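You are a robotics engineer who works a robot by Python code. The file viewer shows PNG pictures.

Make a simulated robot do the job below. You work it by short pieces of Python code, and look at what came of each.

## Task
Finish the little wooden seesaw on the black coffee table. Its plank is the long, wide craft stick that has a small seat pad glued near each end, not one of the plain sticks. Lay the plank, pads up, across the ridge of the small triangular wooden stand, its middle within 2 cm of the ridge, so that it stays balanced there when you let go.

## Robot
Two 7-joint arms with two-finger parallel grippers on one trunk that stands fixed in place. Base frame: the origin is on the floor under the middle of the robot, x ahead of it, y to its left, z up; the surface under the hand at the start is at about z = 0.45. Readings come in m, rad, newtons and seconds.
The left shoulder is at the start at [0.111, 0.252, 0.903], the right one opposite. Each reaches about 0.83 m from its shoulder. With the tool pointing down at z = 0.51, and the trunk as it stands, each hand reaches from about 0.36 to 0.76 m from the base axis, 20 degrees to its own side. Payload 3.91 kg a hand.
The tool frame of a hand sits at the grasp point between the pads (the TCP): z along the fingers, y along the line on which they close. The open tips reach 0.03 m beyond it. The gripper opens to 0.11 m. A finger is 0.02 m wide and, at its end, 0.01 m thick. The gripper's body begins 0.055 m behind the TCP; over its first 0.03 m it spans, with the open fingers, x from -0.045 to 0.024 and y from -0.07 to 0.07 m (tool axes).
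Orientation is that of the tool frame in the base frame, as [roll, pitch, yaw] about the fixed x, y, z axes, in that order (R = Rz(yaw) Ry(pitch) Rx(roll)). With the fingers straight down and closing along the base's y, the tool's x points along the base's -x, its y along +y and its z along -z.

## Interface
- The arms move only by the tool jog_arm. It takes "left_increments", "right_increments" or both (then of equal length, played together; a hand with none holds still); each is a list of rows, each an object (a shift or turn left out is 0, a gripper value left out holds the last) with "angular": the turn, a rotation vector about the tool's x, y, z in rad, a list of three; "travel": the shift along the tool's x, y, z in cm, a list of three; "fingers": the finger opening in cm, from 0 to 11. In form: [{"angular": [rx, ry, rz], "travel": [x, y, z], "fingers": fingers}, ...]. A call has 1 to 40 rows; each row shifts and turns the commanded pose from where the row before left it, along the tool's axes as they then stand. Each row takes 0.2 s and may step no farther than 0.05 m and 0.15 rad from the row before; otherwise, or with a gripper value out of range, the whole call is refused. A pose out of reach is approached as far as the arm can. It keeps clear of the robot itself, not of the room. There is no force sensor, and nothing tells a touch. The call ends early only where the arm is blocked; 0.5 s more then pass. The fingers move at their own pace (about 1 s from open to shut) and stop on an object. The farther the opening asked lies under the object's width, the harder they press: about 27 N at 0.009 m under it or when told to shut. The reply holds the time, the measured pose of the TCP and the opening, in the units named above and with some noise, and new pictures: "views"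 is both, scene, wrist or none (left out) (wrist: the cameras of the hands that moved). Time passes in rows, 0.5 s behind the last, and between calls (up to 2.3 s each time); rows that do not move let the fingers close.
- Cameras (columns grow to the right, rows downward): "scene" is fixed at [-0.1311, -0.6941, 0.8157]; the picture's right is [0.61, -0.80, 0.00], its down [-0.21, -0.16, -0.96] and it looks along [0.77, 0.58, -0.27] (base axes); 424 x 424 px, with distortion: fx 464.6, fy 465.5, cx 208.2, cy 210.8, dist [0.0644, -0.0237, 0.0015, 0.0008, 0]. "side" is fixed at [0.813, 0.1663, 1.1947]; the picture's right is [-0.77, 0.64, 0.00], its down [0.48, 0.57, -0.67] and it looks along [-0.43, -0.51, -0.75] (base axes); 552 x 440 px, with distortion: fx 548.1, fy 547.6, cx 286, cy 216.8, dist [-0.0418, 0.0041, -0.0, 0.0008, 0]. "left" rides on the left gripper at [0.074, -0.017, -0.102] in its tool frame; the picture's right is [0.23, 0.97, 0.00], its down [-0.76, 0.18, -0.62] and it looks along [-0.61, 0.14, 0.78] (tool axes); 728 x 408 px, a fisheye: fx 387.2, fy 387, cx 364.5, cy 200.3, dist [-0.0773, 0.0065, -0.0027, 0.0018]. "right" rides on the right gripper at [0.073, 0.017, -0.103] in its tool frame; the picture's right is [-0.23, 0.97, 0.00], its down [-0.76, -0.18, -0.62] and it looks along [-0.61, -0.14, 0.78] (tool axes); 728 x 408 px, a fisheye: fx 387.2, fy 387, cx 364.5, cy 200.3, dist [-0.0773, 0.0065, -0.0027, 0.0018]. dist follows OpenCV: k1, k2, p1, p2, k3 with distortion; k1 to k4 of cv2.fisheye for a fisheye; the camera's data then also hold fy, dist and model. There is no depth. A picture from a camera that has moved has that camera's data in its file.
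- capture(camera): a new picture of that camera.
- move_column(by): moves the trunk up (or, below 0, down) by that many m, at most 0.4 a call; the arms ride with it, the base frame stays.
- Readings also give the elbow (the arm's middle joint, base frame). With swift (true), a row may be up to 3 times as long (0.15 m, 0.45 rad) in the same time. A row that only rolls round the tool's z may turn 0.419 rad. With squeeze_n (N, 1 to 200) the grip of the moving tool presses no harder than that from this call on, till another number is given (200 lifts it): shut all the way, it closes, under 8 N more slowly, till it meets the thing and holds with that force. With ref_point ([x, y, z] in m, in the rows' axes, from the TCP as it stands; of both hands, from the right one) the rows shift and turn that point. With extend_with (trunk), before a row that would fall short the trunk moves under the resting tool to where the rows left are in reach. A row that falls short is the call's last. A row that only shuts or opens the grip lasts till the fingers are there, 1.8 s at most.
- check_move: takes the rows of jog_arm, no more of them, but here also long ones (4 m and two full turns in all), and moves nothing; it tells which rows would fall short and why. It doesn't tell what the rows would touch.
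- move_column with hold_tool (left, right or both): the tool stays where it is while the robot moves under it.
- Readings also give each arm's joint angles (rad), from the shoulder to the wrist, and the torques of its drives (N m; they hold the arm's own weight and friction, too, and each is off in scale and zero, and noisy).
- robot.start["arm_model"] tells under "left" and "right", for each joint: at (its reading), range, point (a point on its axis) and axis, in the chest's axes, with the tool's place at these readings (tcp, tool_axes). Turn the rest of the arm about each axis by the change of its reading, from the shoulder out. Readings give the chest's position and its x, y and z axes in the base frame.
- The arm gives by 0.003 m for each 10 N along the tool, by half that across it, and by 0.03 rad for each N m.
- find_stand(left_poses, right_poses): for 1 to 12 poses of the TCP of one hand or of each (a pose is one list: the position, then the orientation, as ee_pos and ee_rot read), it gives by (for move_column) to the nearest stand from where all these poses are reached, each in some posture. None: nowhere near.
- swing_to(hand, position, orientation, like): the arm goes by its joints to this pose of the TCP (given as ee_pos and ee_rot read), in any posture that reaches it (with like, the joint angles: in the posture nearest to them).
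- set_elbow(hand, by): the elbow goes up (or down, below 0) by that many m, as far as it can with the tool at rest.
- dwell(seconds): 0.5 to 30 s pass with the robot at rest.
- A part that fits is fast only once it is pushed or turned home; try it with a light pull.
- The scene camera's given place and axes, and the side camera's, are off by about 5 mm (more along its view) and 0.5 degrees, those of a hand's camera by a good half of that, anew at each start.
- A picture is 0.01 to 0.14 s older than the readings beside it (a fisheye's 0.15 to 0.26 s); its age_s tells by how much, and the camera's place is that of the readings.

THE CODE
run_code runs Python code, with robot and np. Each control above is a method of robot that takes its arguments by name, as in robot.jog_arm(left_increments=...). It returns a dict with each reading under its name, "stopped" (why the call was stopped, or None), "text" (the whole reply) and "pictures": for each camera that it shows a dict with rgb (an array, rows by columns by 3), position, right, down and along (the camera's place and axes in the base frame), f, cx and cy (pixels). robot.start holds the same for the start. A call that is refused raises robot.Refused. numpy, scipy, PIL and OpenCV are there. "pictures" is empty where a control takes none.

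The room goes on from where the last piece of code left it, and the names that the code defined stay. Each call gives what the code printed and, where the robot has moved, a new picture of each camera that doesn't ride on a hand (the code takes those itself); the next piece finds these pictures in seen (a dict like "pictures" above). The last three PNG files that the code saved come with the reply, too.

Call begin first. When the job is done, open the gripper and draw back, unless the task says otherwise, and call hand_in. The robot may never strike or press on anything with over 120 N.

Request:
begin()

```text
The code runs in /workdir/runs/start0.
time: 0.0
left_ee_pos: [0.2981, -0.0342, 0.7124]
left_ee_rot: [-3.14, 0.0, -3.141]
left_opening: 0.11
left_joint angles: [1.878, -0.012, -1.318, 2.21, 1.372, -2.011, 2.124]
left_joint torques: [12.34, -2.4, 6.27, 1.9, -0.06, 0.11, -0.09]
left_elbow: [0.4184, 0.22, 0.7759]
right_ee_pos: [0.3818, -0.4173, 0.7418]
right_ee_rot: [-3.141, 0.002, -3.14]
right_opening: 0.1098
right_joint angles: [0.916, 1.847, -0.248, 2.297, 1.749, -1.363, 0.644]
right_joint torques: [6.4, 12.53, 7.48, -0.59, -0.03, 0.15, 0.09]
right_elbow: [0.1233, -0.5755, 0.9923]
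trunk travel left (down, up): [-0.165, 0.349]
chest position: [0.0966, 0.0003, 0.9159]
chest axes: [[0.754, 0.0001, -0.6569], [-0.0002, 1.0, 0.0], [0.6569, 0.0001, 0.754]]
at 0 s; pictures: scene, side
```

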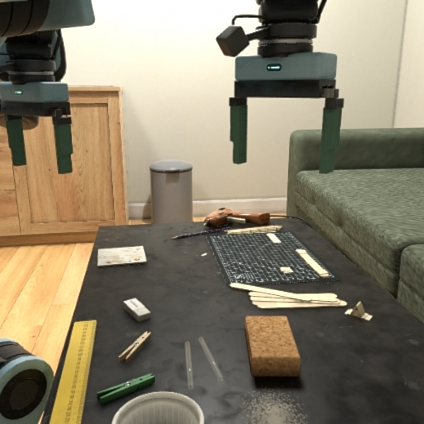

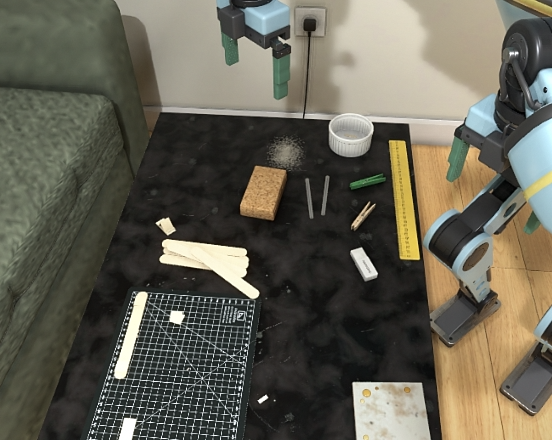

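```python
from PIL import Image
import cv2, json
print(robot.start.keys())
for k,v in robot.start.items():
    if k not in('pictures','text'): print(k, v)
P={}
for c in ['scene','side','left','right']:
    r=robot.capture(camera=c)
    p=r['pictures'][c]
    P[c]=p
    print(c,{k:v for k,v in p.items() if k!='rgb'})
def up(im,s): return cv2.resize(im,None,fx=s,fy=s,interpolation=cv2.INTER_CUBIC)
Image.fromarray(up(P['side']['rgb'],2.5)).save('a.png')
Image.fromarray(up(P['scene']['rgb'],2.5)).save('b.png')
Image.fromarray(np.vstack([P['left']['rgb'],P['right']['rgb']])).save('c.png')
```

```text
dict_keys(['stopped', 'text', 'time', 'left_ee_pos', 'left_ee_rot', 'left_opening', 'left_joint angles', 'left_joint torques', 'left_elbow', 'right_ee_pos', 'right_ee_rot', 'right_opening', 'right_joint angles', 'right_joint torques', 'right_elbow', 'trunk travel left (down, up)', 'chest position', 'chest axes', 'pictures', 'arm_model'])
stopped None
time 0.0
left_ee_pos [0.2981, -0.0342, 0.7124]
left_ee_rot [-3.14, 0.0, -3.141]
left_opening 0.11
left_joint angles [1.878, -0.012, -1.318, 2.21, 1.372, -2.011, 2.124]
left_joint torques [12.34, -2.4, 6.27, 1.9, -0.06, 0.11, -0.09]
left_elbow [0.4184, 0.22, 0.7759]
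right_ee_pos [0.3818, -0.4173, 0.7418]
right_ee_rot [-3.141, 0.002, -3.14]
right_opening 0.1098
right_joint angles [0.916, 1.847, -0.248, 2.297, 1.749, -1.363, 0.644]
right_joint torques [6.4, 12.53, 7.48, -0.59, -0.03, 0.15, 0.09]
right_elbow [0.1233, -0.5755, 0.9923]
trunk travel left (down, up) [-0.165, 0.349]
chest position [0.0966, 0.0003, 0.9159]
chest axes [[0.754, 0.0001, -0.6569], [-0.0002, 1.0, 0.0], [0.6569, 0.0001, 0.754]]
arm_model {'left': {'at': [1.87867, -0.01152, -1.31737, 2.20959, 1.37183, -2.0101, 2.12407], 'range': [[-1.15192, 2.96706], [-0.40143, 2.56563], [-2.56563, 2.56563], [0.03491, 2.51327], [-2.86234, 2.86234], [-2.00713, 2.00713], [-3.00197, 3.00197]], 'point': [[0.02, 0.182, 0.0], [0.02, 0.252, 0.0], [0.1151, 0.2508, 0.0303], [0.3345, 0.2191, 0.1079], [0.2932, 0.1258, 0.1203], [0.16, -0.0351, 0.122], [0.1961, -0.0351, 0.0805]], 'axis': [[0.0, -1.0, 0.0], [-0.3031, 0.0, 0.953], [-0.9529, 0.0115, -0.3031], [0.2906, -0.2507, -0.9234], [0.6377, 0.7702, -0.0084], [-0.6418, 0.5253, -0.5587], [-0.6567, -0.0002, 0.7542]], 'slides': [False, False, False, False, False, False, False], 'tcp': [0.2848, -0.0351, -0.0213], 'tool_axes': [[-0.7542, -0.0003, -0.6567], [-0.0004, 1.0, -0.0001], [0.6567, 0.0002, -0.7542]]}, 'right': {'at': [0.91647, 1.84656, -0.24819, 2.29616, 1.74847, -1.3624, 0.64455], 'range': [[-1.15192, 2.96706], [-0.40143, 2.56563], [-2.56563, 2.56563], [0.03491, 2.51327], [-2.86234, 2.86234], [-2.00713, 2.00713], [-3.00197, 3.00197]], 'point': [[0.02, -0.182, 0.0], [0.02, -0.252, 0.0], [-0.0016, -0.3481, 0.0165], [-0.0286, -0.5742, 0.0739], [0.0533, -0.5393, 0.1253], [0.2048, -0.4164, 0.2001], [0.2409, -0.4165, 0.1586]], 'axis': [[0.0, -1.0, 0.0], [-0.6086, 0.0, -0.7935], [-0.2161, -0.9622, 0.1657], [-0.5906, 0.264, 0.7625], [0.7251, 0.5883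, 0.358], [0.4529, -0.799, 0.3956], [0.6575, -0.0004, -0.7534]], 'slides': [False, False, False, False, False, False, False], 'tcp': [0.3297, -0.4165, 0.0569], 'tool_axes': [[-0.7534, -0.0007, -0.6575], [-0.0003, 1.0, -0.0008], [0.6575, -0.0004, -0.7534]]}}
scene {'position': array([-0.1311, -0.6941,  0.8157]), 'right': array([ 0.6065, -0.7951,  0.    ]), 'down': array([-0.212 , -0.1617, -0.9638]), 'along': array([ 0.7663,  0.5845, -0.2666]), 'f': 464.6, 'cx': 208.2, 'cy': 210.8, 'fy': 465.5, 'dist': array([ 0.0644, -0.0237,  0.0015,  0.0008,  0.    ]), 'model': 'radial', 'age_s': 0.044}
side {'position': array([0.813 , 0.1663, 1.1947]), 'right': array([-0.765,  0.644,  0.   ]), 'down': array([ 0.4806,  0.571 , -0.6655]), 'along': array([-0.4286, -0.5092, -0.7464]), 'f': 548.1, 'cx': 286.0, 'cy': 216.8, 'fy': 547.6, 'dist': array([-0.0418,  0.0041, -0.    ,  0.0008,  0.    ]), 'model': 'radial', 'age_s': 0.015}
left {'position': array([ 0.224 , -0.0513,  0.8156]), 'right': array([-0.2291,  0.9734,  0.0012]), 'down': array([0.7615, 0.1785, 0.6231]), 'along': array([ 0.6063,  0.1437, -0.7822]), 'f': 387.2, 'cx': 364.5, 'cy': 200.3, 'fy': 387.0, 'dist': array([-0.0773,  0.0065, -0.0027,  0.0018]), 'model': 'fisheye', 'age_s': 0.231}
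right {'position': array([ 0.3081, -0.3995,  0.8461]), 'right': array([2.269e-01, 9.740e-01, 1.000e-04]), 'down': array([ 0.7621, -0.1777,  0.6225]), 'along': array([ 0.6063, -0.1413, -0.7826]), 'f': 387.2, 'cx': 364.5, 'cy': 200.3, 'fy': 387.0, 'dist': array([-0.0773,  0.0065, -0.0027,  0.0018]), 'model': 'fisheye', 'age_s': 0.245}
at 0 s; pictures: a.png, b.png, c.png
```

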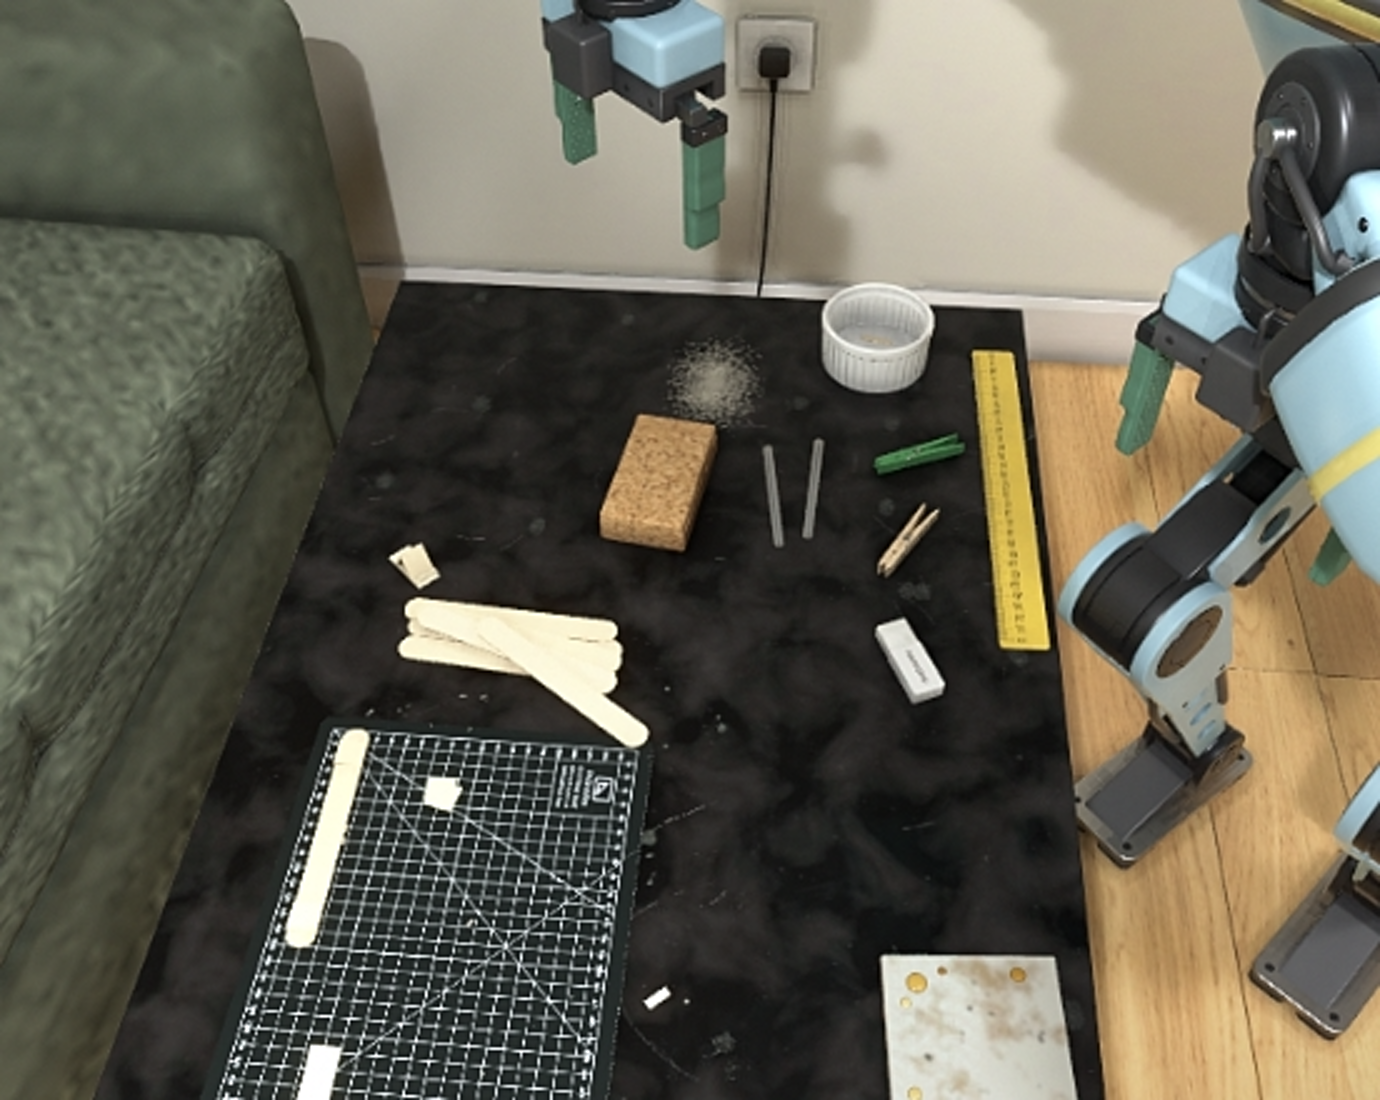

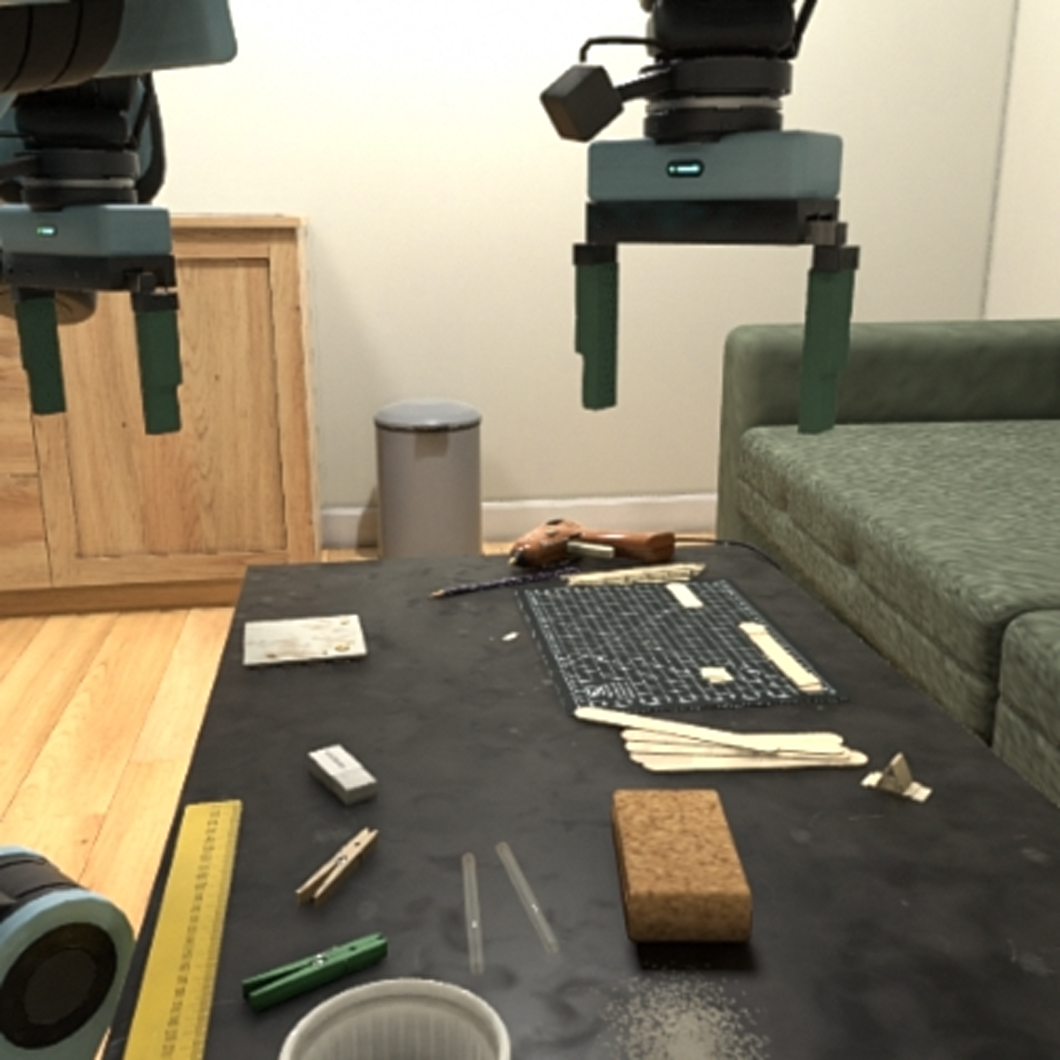

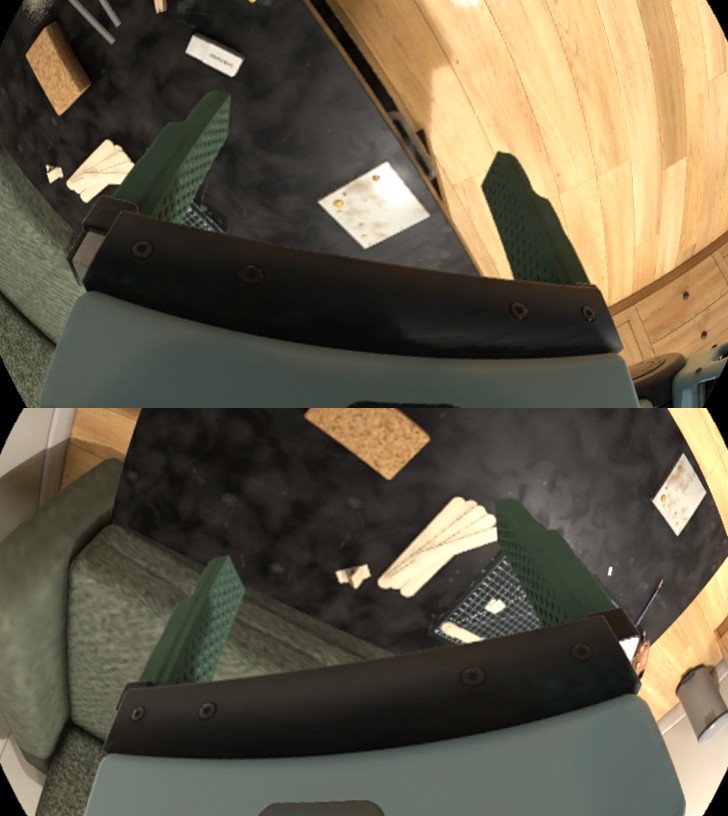

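```python
from scipy.spatial.transform import Rotation as Rot
def Kof(p): return np.array([[p['f'],0,p['cx']],[0,p.get('fy',p['f']),p['cy']],[0,0,1.]])
def Rcam(p):
    M=np.array([p['right'],p['down'],p['along']],float).T
    U,_,Vt=np.linalg.svd(M); return U@Vt
def ray(p,uv):
    a=np.array(uv,float).reshape(1,1,2)
    if p['model']=='fisheye': n=cv2.fisheye.undistortPoints(a,Kof(p),np.array(p['dist'],float))
    else: n=cv2.undistortPoints(a,Kof(p),np.array(p['dist'],float))
    d=Rcam(p)@np.array([n[0,0,0],n[0,0,1],1.]); return np.array(p['position'],float),d/np.linalg.norm(d)
def onz(p,uv,z):
    o,d=ray(p,uv); return o+d*(z-o[2])/d[2]
def proj(p,X):
    X=np.atleast_2d(np.array(X,float)); c=(X-p['position'])@Rcam(p)
    if p['model']=='fisheye': u,_=cv2.fisheye.projectPoints(c.reshape(-1,1,3),np.zeros(3),np.zeros(3),Kof(p),np.array(p['dist'],float))
    else: u,_=cv2.projectPoints(c.reshape(-1,1,3),np.zeros(3),np.zeros(3),Kof(p),np.array(p['dist'],float))
    return u.reshape(-1,2)
def tri(obs):
    A=np.zeros((3,3));b=np.zeros(3);rs=[ray(p,uv) for p,uv in obs]
    for o,d in rs:
        M=np.eye(3)-np.outer(d,d);A+=M;b+=M@o
    X=np.linalg.solve(A,b)
    return X,[np.linalg.norm(np.cross(X-o,d)) for o,d in rs]
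np.set_printoptions(precision=4,suppress=True)
def s25(u,v): return ((u+.5)/2.5-.5,(v+.5)/2.5-.5)
print('stand',tri([(P['side'],s25(413,562)),(P['scene'],s25(898,780)),(P['right'],(353,577-408))]))
print('plank end near',tri([(P['side'],s25(354,735)),(P['scene'],s25(815,688))]))
print('plank end far',tri([(P['side'],s25(299,944)),(P['scene'],s25(748,627))]))
print('ruler',tri([(P['side'],s25(1003,647)),(P['scene'],s25(241,801))]))
print('tile',tri([(P['side'],s25(882,956)),(P['scene'],s25(367,655))]))
def crop(p,c,h,s,w=None):
    w=w or h
    x,y=int(round(c[0])),int(round(c[1]))
    im=cv2.copyMakeBorder(p['rgb'],h,h,w,w,cv2.BORDER_CONSTANT)
    return up(im[y:y+2*h,x:x+2*w],s)
Image.fromarray(np.hstack([crop(P['side'],(165,225),25,10),crop(P['scene'],(359,312),25,10),crop(P['right'],(353,169),25,10)])).save('a.png')
Image.fromarray(np.hstack([crop(P['side'],(135,335),55,6),crop(P['scene'],(310,262),55,6)])).save('b.png')
```

```text
stand (array([ 0.5641, -0.4703,  0.4528]), [np.float64(0.0034841485440236433), np.float64(0.0032356318654872557), np.float64(0.0034679925113613327)])
plank end near (array([ 0.6745, -0.3641,  0.4538]), [np.float64(0.0017811995390434874), np.float64(0.0017811995390433042)])
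plank end far (array([ 0.7726, -0.2588,  0.4515]), [np.float64(0.0011392761374095757), np.float64(0.0011392761374095133)])
ruler (array([ 0.296 , -0.143 ,  0.4487]), [np.float64(0.0001091422578758461), np.float64(0.00010914225787596024)])
tile (array([ 0.5182, -0.0356,  0.4515]), [np.float64(7.274810128467295e-05), np.float64(7.274810128464044e-05)])
at 0 s; pictures: a.png, b.png
```

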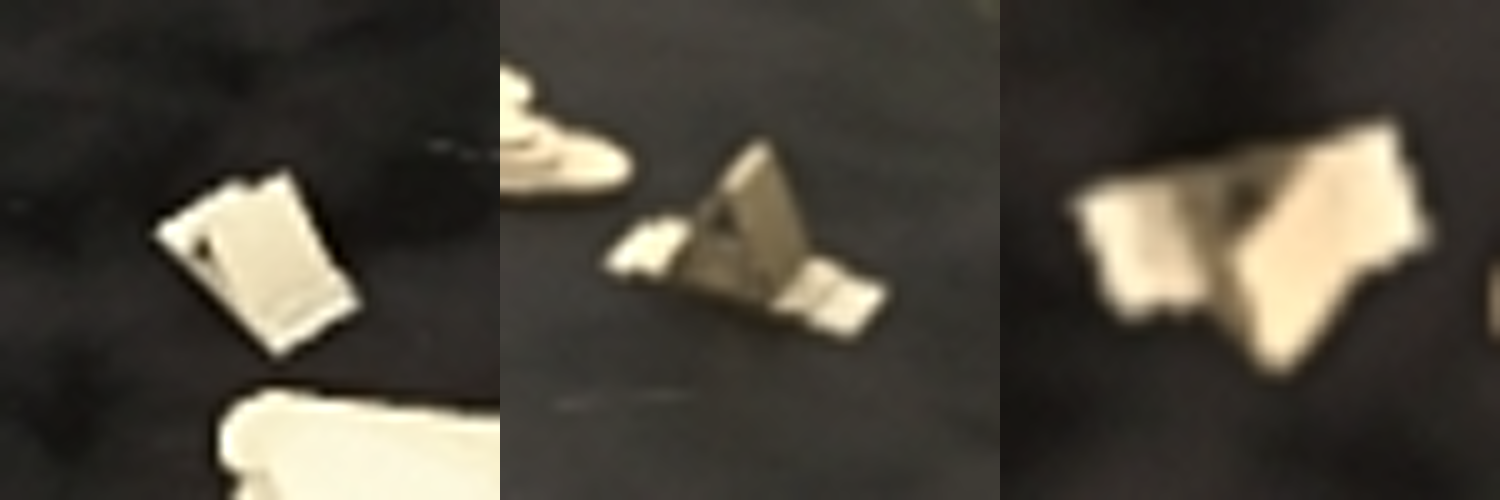

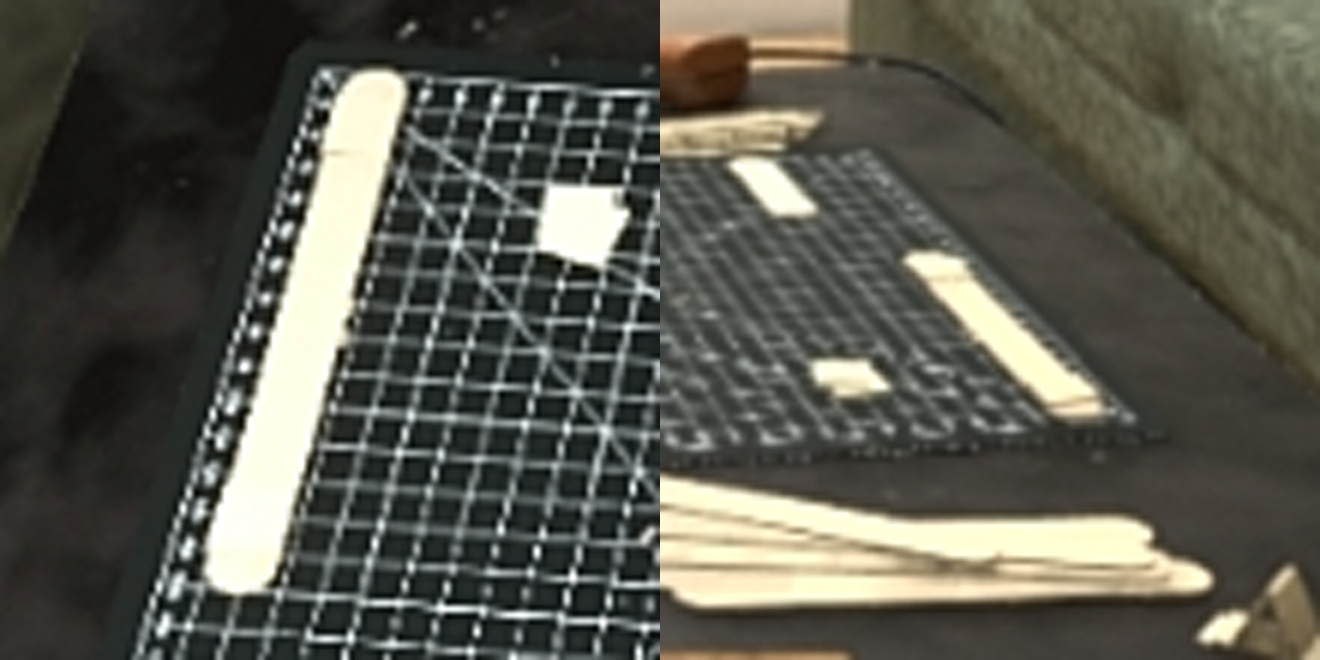

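```python
def RE(e): return Rot.from_euler('xyz',e).as_matrix()
def Rdown(yaw_deg,pitch_deg=0,roll_deg=0):
    # yaw 0: tool x=-X, y=+Y ; then rotated about tool y by pitch, tool x by roll
    R0=np.array([[-1,0,0],[0,1,0],[0,0,-1.]])
    return Rot.from_euler('z',yaw_deg,degrees=True).as_matrix()@R0@Rot.from_euler('y',pitch_deg,degrees=True).as_matrix()@Rot.from_euler('x',roll_deg,degrees=True).as_matrix()
S={'last':robot.start}
CMD={h:[np.array(robot.start[h+'_ee_pos']),RE(robot.start[h+'_ee_rot'])] for h in('left','right')}
def rows_to(p0,R0,p1,R1,step=0.03,astep=0.1,n=None,fingers=None):
    rv=Rot.from_matrix(R0.T@R1).as_rotvec()
    n=n or max(1,int(np.ceil(max(np.linalg.norm(p1-p0)/step,np.linalg.norm(rv)/astep))))
    rows=[];R=R0.copy();dp=(p1-p0)/n
    for i in range(n):
        row={'travel':list(map(float,100*R.T@dp)),'angular':list(map(float,rv/n))}
        if fingers is not None: row['fingers']=float(fingers)
        rows.append(row);R=R@Rot.from_rotvec(rv/n).as_matrix()
    return rows
def meas(h='right',r=None):
    r=r or S['last']; return np.array(r[h+'_ee_pos']),RE(r[h+'_ee_rot'])
def rep(r,h='right'):
    p,R=meas(h,r)
    print('t',r['time'],'stop',r['stopped'],'pos',p,'dp(mm)',1000*(p-CMD[h][0]),'dR(deg)',np.degrees(Rot.from_matrix(R@CMD[h][1].T).as_rotvec()),'open',r[h+'_opening'])
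def go(p,R=None,h='right',step=0.03,astep=0.1,n=None,fingers=None,check=False,**kw):
    p0,R0=CMD[h]; p=np.array(p,float); R=R0 if R is None else R
    rows=rows_to(p0,R0,p,R,step,astep,n,fingers)
    if check:
        r=robot.check_move(**{h+'_increments':rows}); print(r['text']); return r
    for i in range(0,len(rows),40):
        r=robot.jog_arm(**{h+'_increments':rows[i:i+40]},**kw)
        S['last']=r
        if r['stopped']: break
    CMD[h]=[p,R]; rep(r,h)
    if r['stopped']: print(r['text']); CMD[h]=list(meas(h,r))
    return r
def cap(c='right'):
    r=robot.capture(camera=c); p=r['pictures'][c]
    if 'right_ee_pos' in r: p['ee']=meas('right',r); p['open']=r['right_opening']
    return p
go([0.52,-0.46,0.58],Rdown(0),check=True)
go([0.72,-0.31,0.49],Rdown(47),check=True)
```

```text
every row is in reach
right hand would fall short: row 15 (row 15: the arm is stretched; short by 0.008 m and 0.017 rad; the last pose is in reach with the trunk moved by -0.1 m; with extend_with the robot looks for a place from which the rows are in reach)
at 0 s; pictures: scene, side
```

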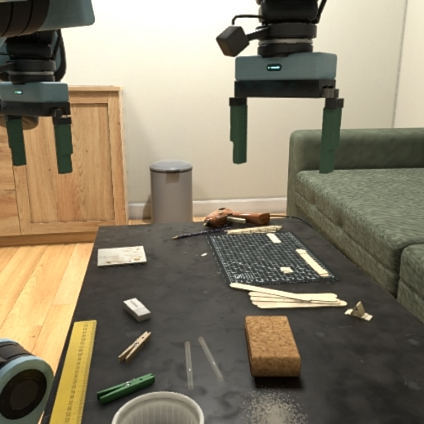

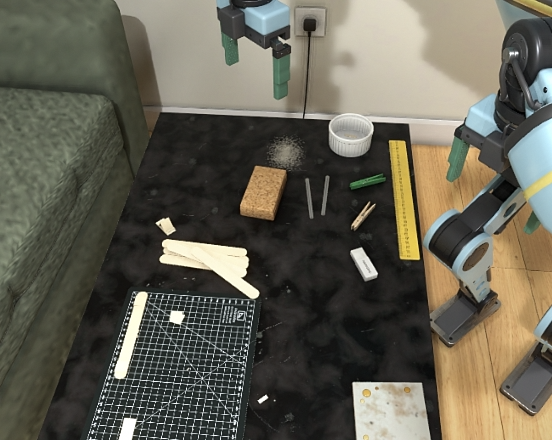

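```python
go([0.55,-0.47,0.56],Rdown(0))
A=cap()
print(A['position'],A['ee'])
u=proj(A,[0.564,-0.47,0.46])[0];print(u)
Image.fromarray(up(A['rgb'],2)).save('a.png')
Image.fromarray(crop(A,u,50,8)).save('b.png')
```

```text
t 2.4 stop None pos [ 0.5507 -0.4699  0.5597] dp(mm) [ 0.7  0.1 -0.3] dR(deg) [-0.034  -0.      0.0913] open 0.1098
Traceback (most recent call last):
  File "code4", line 4, in <module>
    print(A['position'],A['ee'])
                        ~^^^^^^
KeyError: 'ee'
at 2 s; pictures: scene, side
```

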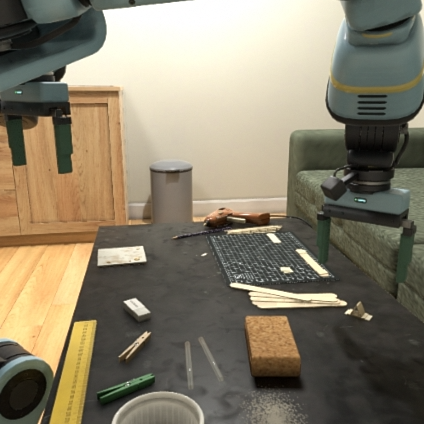

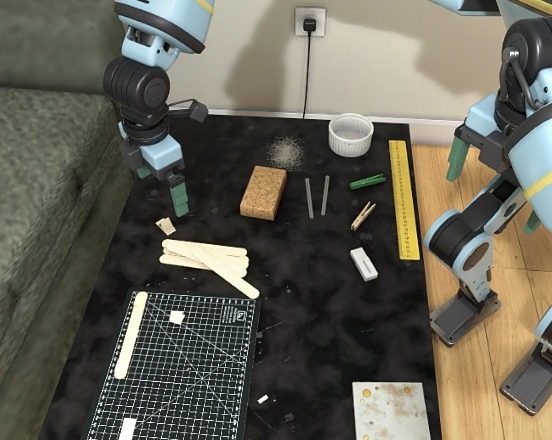

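```python
r=robot.capture(camera='right');print(r.keys(),r['text'])
def cap(c='right'):
    r=robot.capture(camera=c); p=r['pictures'][c]
    p['ee']=meas('right'); p['cmd']=[CMD['right'][0].copy(),CMD['right'][1].copy()]; p['open']=S['last']['right_opening']
    return p
A=cap()
print(A['position'],A['ee'])
u=proj(A,[0.564,-0.47,0.46])[0];print(u)
Image.fromarray(up(A['rgb'],2)).save('a.png')
Image.fromarray(crop(A,u,50,8)).save('b.png')
```

```text
dict_keys(['stopped', 'text', 'taken', 'pictures']) taken
[ 0.4783 -0.4528  0.6635] (array([ 0.5507, -0.4699,  0.5597]), array([[-1.    , -0.0016,  0.    ],
       [-0.0016,  1.    , -0.0006],
       [ 0.    , -0.0006, -1.    ]]))
[369.162   97.3369]
at 2 s; pictures: a.png, b.png
```

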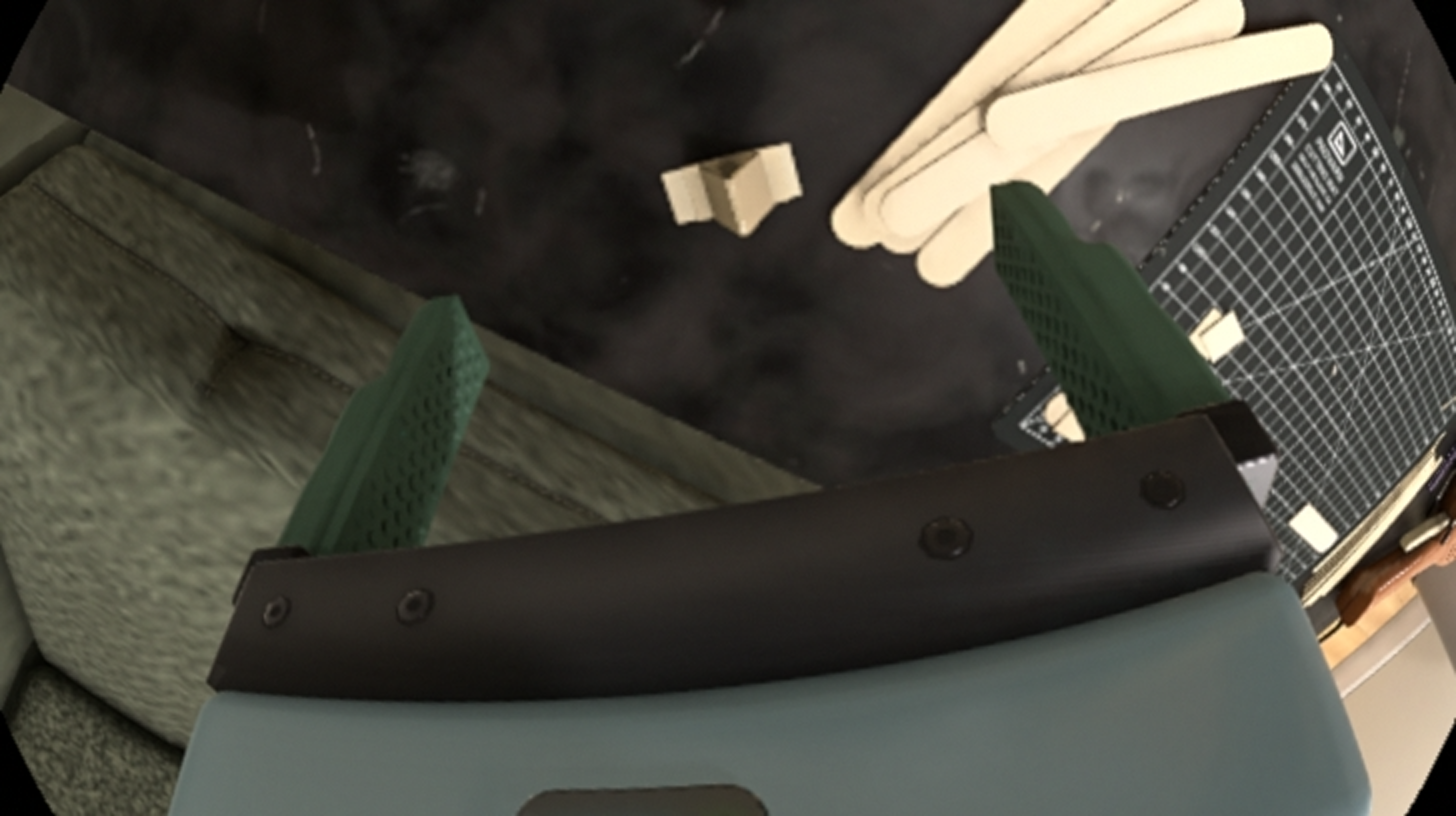

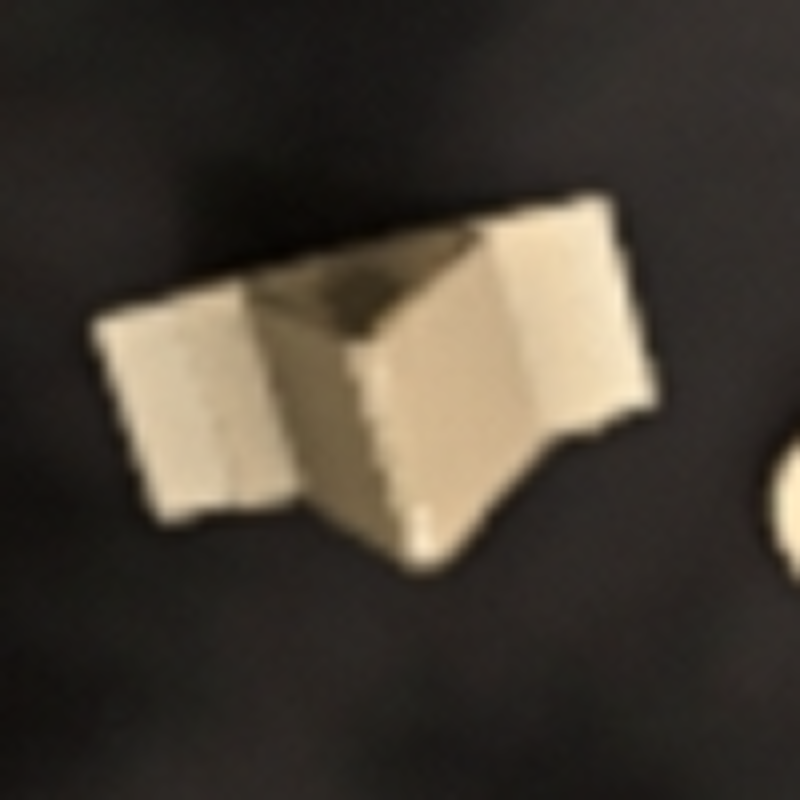

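```python
V=[A]
C0=np.array([0.564,-0.47,0.46])
for yaw in [0,45,90,-45,-90]:
    R=Rdown(yaw); 
    go(np.array([0.564,-0.47,0.52])+R[:,0]*0.01,R,check=True)
```

```text
every row is in reach
every row is in reach
every row is in reach
every row is in reach
every row is in reach
at 2 s; pictures: scene, side
```

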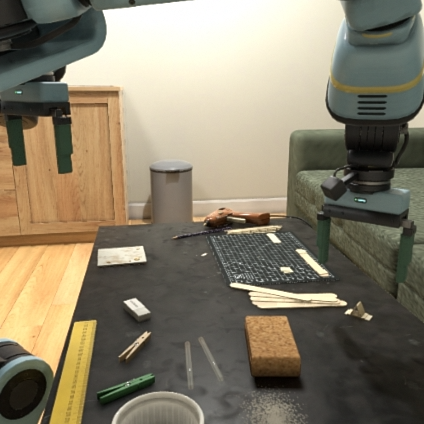

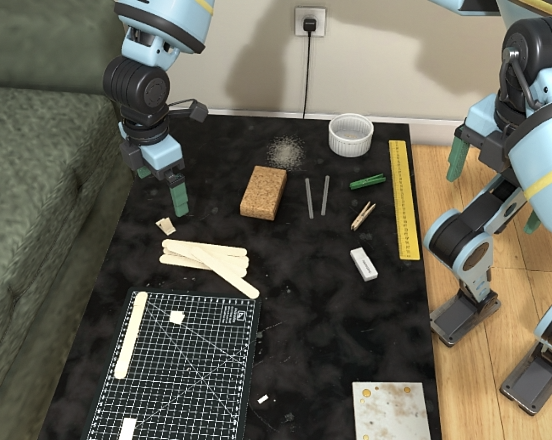

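```python
ims=[]
for yaw in [0,-45,-90,45,90]:
    R=Rdown(yaw)
    go(np.array([0.564,-0.47,0.525])+R[:,0]*0.005,R,astep=0.12)
    robot.dwell(seconds=0.5)
    p=cap();V.append(p)
    ims.append(crop(p,proj(p,C0)[0],55,5))
ims.append(np.zeros_like(ims[0]))
Image.fromarray(np.vstack([np.hstack(ims[:3]),np.hstack(ims[3:])])).save('a.png')
Image.fromarray(up(p['rgb'],2)).save('b.png')
```

```text
t 3.1 stop None pos [ 0.5602 -0.4696  0.5235] dp(mm) [ 1.2  0.4 -1.5] dR(deg) [-0.034  -0.      0.0913] open 0.1098
t 5.4 stop None pos [ 0.5619 -0.4658  0.5247] dp(mm) [ 1.4355  0.6645 -0.3   ] dR(deg) [ 0.0167  0.0645 -0.4122] open 0.1098
t 7.9 stop None pos [ 0.5643 -0.465   0.5267] dp(mm) [ 0.3 -0.   1.7] dR(deg) [ 0.    -0.034  0.069] open 0.1098
t 12.7 stop None pos [ 0.5606 -0.4734  0.5251] dp(mm) [0.1355 0.1355 0.1   ] dR(deg) [ 0.1862 -0.0566  0.2405] open 0.1098
t 15.0 stop None pos [ 0.5648 -0.4748  0.5245] dp(mm) [ 0.8  0.2 -0.5] dR(deg) [0.2291 0.0913 0.0458] open 0.1098
at 16 s; pictures: scene, side, a.png, b.png
```

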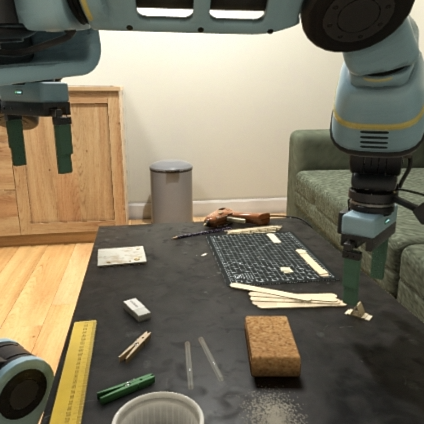

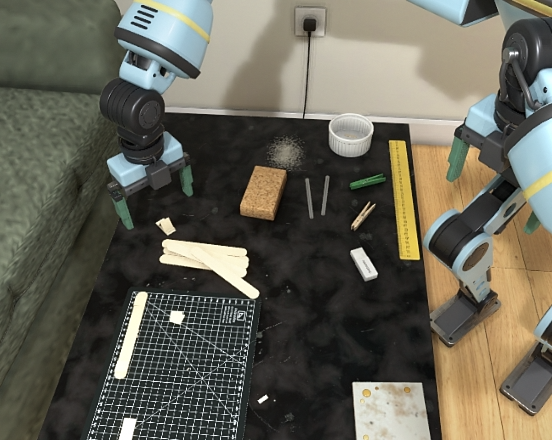

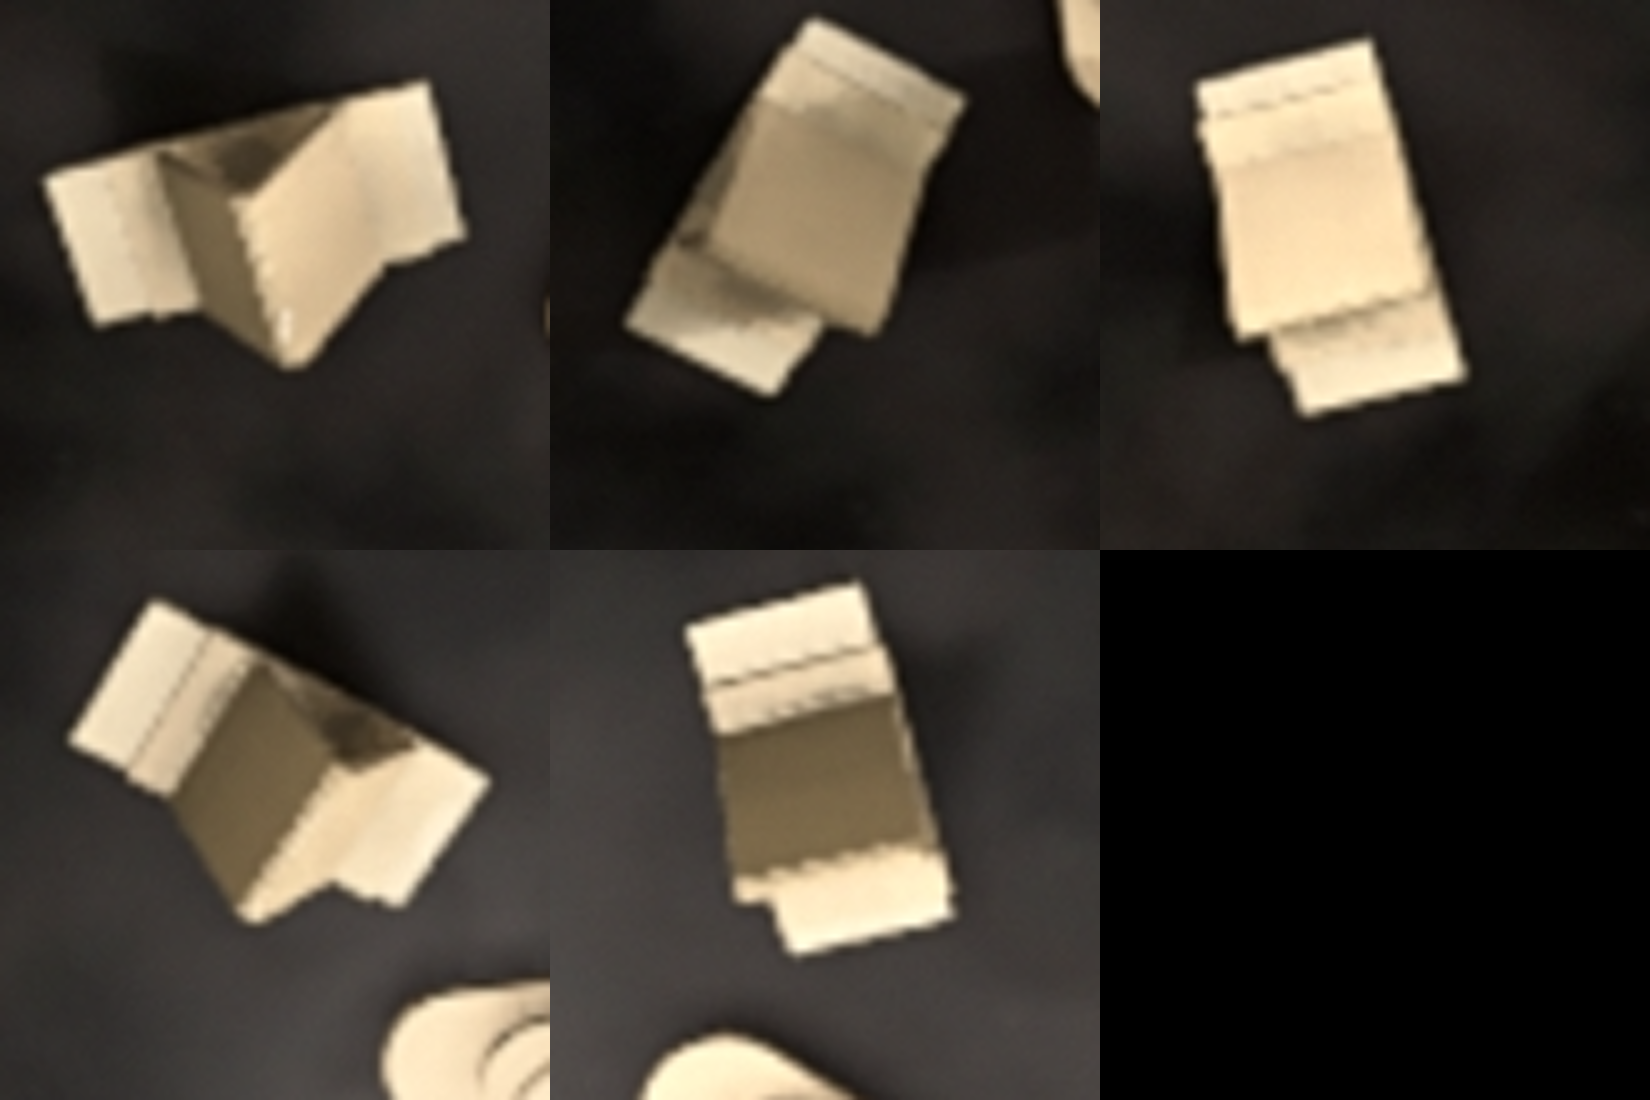

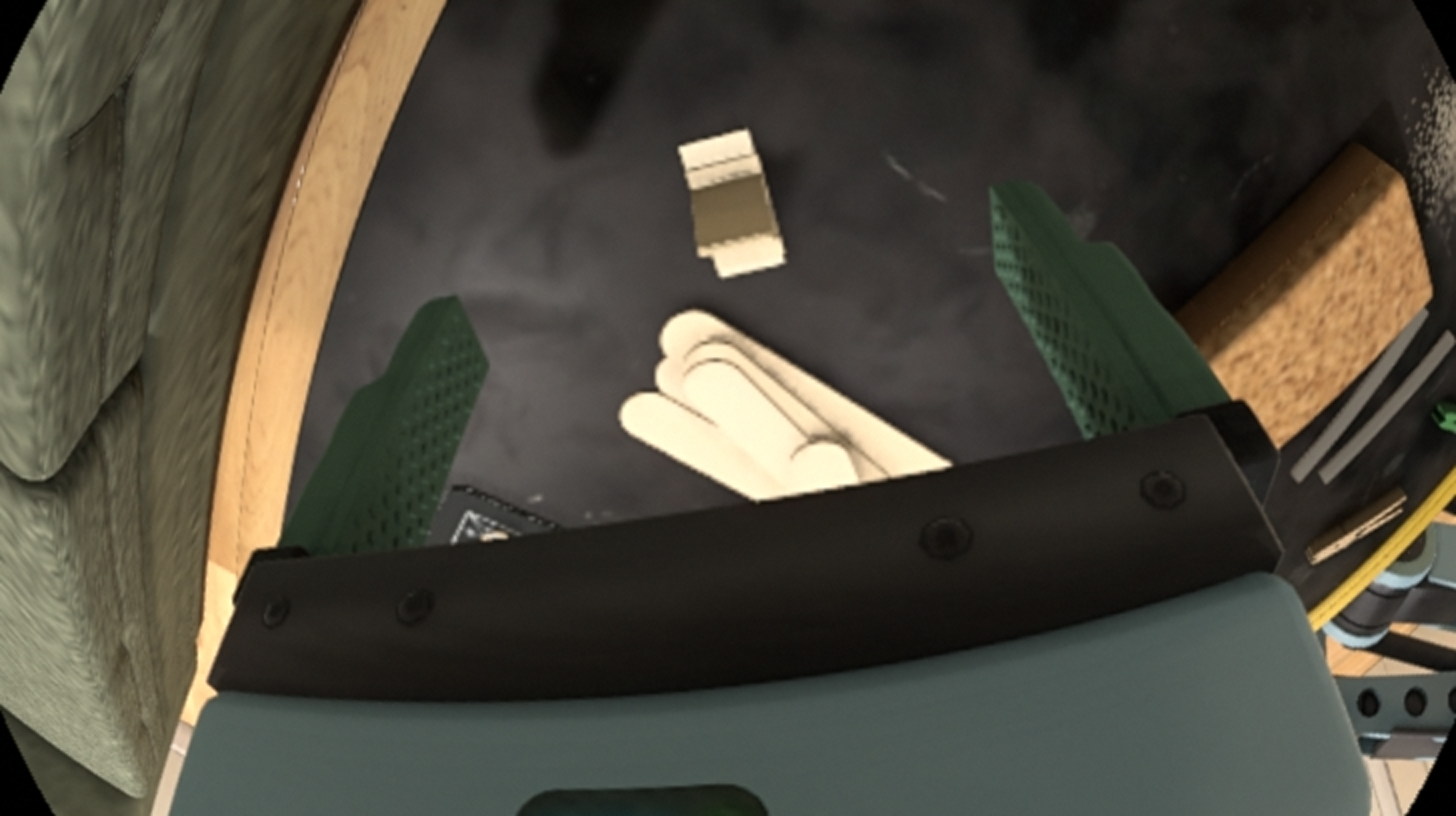

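```python
L=[];Cc=[];IM=[]
for i in range(8):
    r=robot.dwell(seconds=0.5); S['last']=r
    L.append(list(r['right_ee_pos'])+list(r['right_ee_rot']))
    p=cap(); Cc.append(list(p['position'])+list(p['along'])); IM.append(p['rgb'].astype(float))
L=np.array(L);Cc=np.array(Cc)
print(L);print(Cc)
print(np.std(IM,0).mean())
for a in IM[1:]:
    print(cv2.phaseCorrelate(IM[0][50:150,310:410].mean(2),a[50:150,310:410].mean(2)))
print(r['text'])
```

```text
[[ 0.5649 -0.4747  0.5245  3.14    0.003  -1.575 ]
 [ 0.5649 -0.4747  0.5245 -3.141   0.003  -1.575 ]
 [ 0.5649 -0.4747  0.5245  3.14    0.003  -1.575 ]
 [ 0.5649 -0.4748  0.5245  3.14    0.003  -1.575 ]
 [ 0.5649 -0.4748  0.5245  3.14    0.003  -1.575 ]
 [ 0.5649 -0.4748  0.5245  3.14    0.003  -1.575 ]
 [ 0.5649 -0.4748  0.5245  3.14    0.003  -1.575 ]
 [ 0.5649 -0.4748  0.5245  3.14    0.003  -1.575 ]]
[[ 0.5468 -0.5491  0.628   0.1437  0.6083 -0.7806]
 [ 0.5469 -0.5491  0.628   0.1438  0.6083 -0.7806]
 [ 0.5468 -0.5491  0.628   0.1438  0.6082 -0.7806]
 [ 0.5468 -0.5491  0.628   0.1438  0.6083 -0.7806]
 [ 0.5468 -0.5492  0.628   0.1438  0.6082 -0.7806]
 [ 0.5468 -0.5491  0.628   0.1438  0.6082 -0.7806]
 [ 0.5468 -0.5491  0.628   0.1438  0.6083 -0.7806]
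 [ 0.5468 -0.5491  0.628   0.1438  0.6082 -0.7806]]
3.0193819876079355
((0.020762907327416258, -0.003271182705930187), 0.9292040011996674)
((-0.001055508599982602, 0.09503452688916525), 0.9424173637498244)
((-0.14173006181518133, 0.11626786474582218), 0.9320819857264374)
((-0.17790655307023684, 0.08617551691477843), 0.9393513955362974)
((-0.1096879759910081, 0.12602004603895978), 0.9501813356505873)
((-0.08856099725213795, 0.08221106360647212), 0.9646105931943781)
((-0.06574572573109805, 0.08933747575197515), 0.9511912310696372)
time: 19.6
left_ee_pos: [0.2981, -0.0342, 0.7124]
left_ee_rot: [-3.14, 0.0, -3.141]
left_opening: 0.11
left_joint angles: [1.881, -0.012, -1.318, 2.21, 1.374, -2.009, 2.126]
left_joint torques: [12.21, -2.5, 6.19, 2.16, -0.02, 0.08, -0.12]
left_elbow: [0.4201, 0.2184, 0.7764]
right_ee_pos: [0.5649, -0.4748, 0.5245]
right_ee_rot: [3.14, 0.003, -1.575]
right_opening: 0.1098
right_joint angles: [-0.745, 2.187, 0.757, 1.344, 1.847, -0.888, -1.304]
right_joint torques: [16.2, 1.83, 6.46, -1.18, -0.1, 0.12, 0.12]
right_elbow: [0.3218, -0.517, 0.902]
trunk travel left (down, up): [-0.165, 0.349]
chest position: [0.0969, -0.0009, 0.9154]
chest axes: [[0.7538, 0.0, -0.6572], [0.0, 1.0, 0.0], [0.6572, 0.0, 0.7538]]
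at 20 s; pictures: scene, side
```

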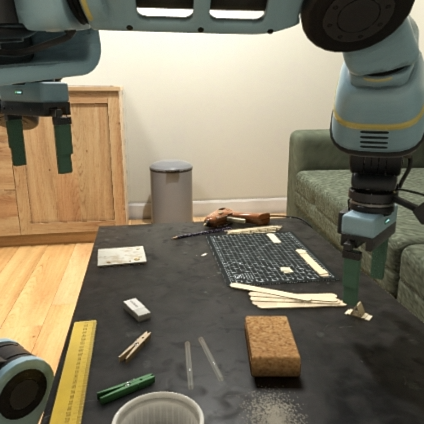

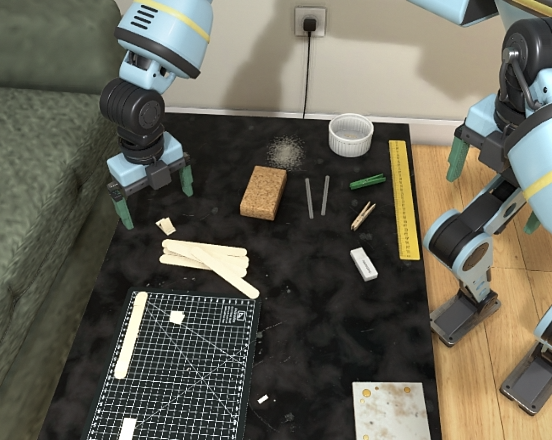

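```python
from scipy.optimize import least_squares
def tile2px(p,c,h,s,off,XY):
    x,y=int(round(c[0])),int(round(c[1]))
    return np.array([x-h+(XY[0]-off[0]+.5)/s-.5,y-h+(XY[1]-off[1]+.5)/s-.5])
offs=[(0,0),(550,0),(1100,0),(0,550),(550,550)]
raw=[dict(mm=(45,178),mp=(428,81),pp=(467,237),pm=(97,328),rm=(242,203),rp=(290,366)),
dict(mp=(812,17),pp=(967,100),mm=(625,325),pm=(773,397),rp=(875,328)),
dict(mp=(1196,84),pp=(1371,39),pm=(1467,378),mm=(1304,417),rm=(1238,330),rp=(1426,283)),
dict(mm=(155,599),pm=(69,741),mp=(491,780),pp=(402,908),rm=(342,768),rp=(248,918)),
dict(pm=(685,627),mm=(860,581),mp=(955,914),pp=(792,956),rp=(738,890),rm=(932,850))]
OBS=[]
for p,o,d in zip(V[1:],offs,raw):
    c=proj(p,C0)[0]
    for k,xy in d.items(): OBS.append((p,k,tile2px(p,c,55,5,o,xy)))
def corr(p,m):
    R=Rcam(p); q=dict(p); q['position']=np.array(p['position'])+R@m[:3]
    R2=R@Rot.from_rotvec(m[3:6]).as_matrix(); q['right'],q['down'],q['along']=R2.T
    return q
def ba(OBS,m0=np.zeros(6)):
    names=sorted({k for _,k,_ in OBS})
    X0=np.array([tri([(p,u) for p,k,u in OBS if k==n])[0] for n in names])
    def f(x):
        m=x[:6];X=dict(zip(names,x[6:].reshape(-1,3)))
        res=[(proj(corr(p,m),X[k])[0]-u)/0.5 for p,k,u in OBS]
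        return np.concatenate(res+[m[:3]/0.003,m[3:]/0.005])
    s=least_squares(f,np.r_[m0,X0.ravel()],x_scale=0.001)
    cov=np.linalg.inv(s.jac.T@s.jac)
    print('rms px',0.5*np.sqrt(np.mean(s.fun[:-6]**2)),'m',s.x[:6],'sd',np.sqrt(np.diag(cov))[:9])
    return s.x[:6],dict(zip(names,s.x[6:].reshape(-1,3)))
M,X=ba(OBS)
for k,v in X.items(): print(k,v)
```

```text
rms px 0.8469443450884206 m [ 0.0011 -0.0095 -0.0065  0.0078  0.0033  0.0012] sd [0.0008 0.0028 0.0029 0.0046 0.004  0.0045 0.0004 0.0007 0.0071]
mm [ 0.5517 -0.4927  0.4172]
mp [ 0.5502 -0.4472  0.4167]
pm [ 0.5724 -0.4921  0.4172]
pp [ 0.5707 -0.4464  0.4168]
rm [ 0.5506 -0.4687  0.4403]
rp [ 0.5715 -0.468   0.4395]
at 20 s; pictures: none, as the robot has not moved
```

```python
go([0.56,-0.45,0.58],Rdown(47))
V.append(cap())
sc=cap('scene');sd=cap('side')
print('knee',tri([(sc,(22,393)),(sd,(470,262))]))
for uv in [(410,124),(425,300),(440,430)]: print('edge',onz(sd,uv,0.45))
for z in [0.483]:
    print(robot.find_stand(right_poses=[[0.7235,-0.311,z]+list(Rot.from_matrix(Rdown(47)).as_euler('xyz')),[0.562,-0.468,0.50]+list(Rot.from_matrix(Rdown(90)).as_euler('xyz'))])['text'])
go([0.7235,-0.311,0.483],Rdown(47),check=True)
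Image.fromarray(crop(sd,(460,290),120,4)).save('a.png')
```

```text
t 21.6 stop None pos [ 0.5607 -0.4503  0.5797] dp(mm) [ 0.7 -0.3 -0.3] dR(deg) [ 0.0651 -0.0143 -0.0408] open 0.1098
knee (array([ 0.1697, -0.0941,  0.3745]), [np.float64(0.018944489778887668), np.float64(0.018944489778887488)])
edge [ 0.0088 -0.3748  0.45  ]
edge [ 0.33   -0.0606  0.45  ]
edge [0.4757 0.0907 0.45  ]
by: -0.1
right hand would fall short: row 6, 7, 8 (row 6: joint 1, 2 at its end (1 is at the shoulder); short by 0.012 m and 0.0 rad; the last pose is in reach with the trunk moved by -0.1 m; with extend_with the robot looks for a place from which the rows are in reach)
at 22 s; pictures: scene, side, a.png
```

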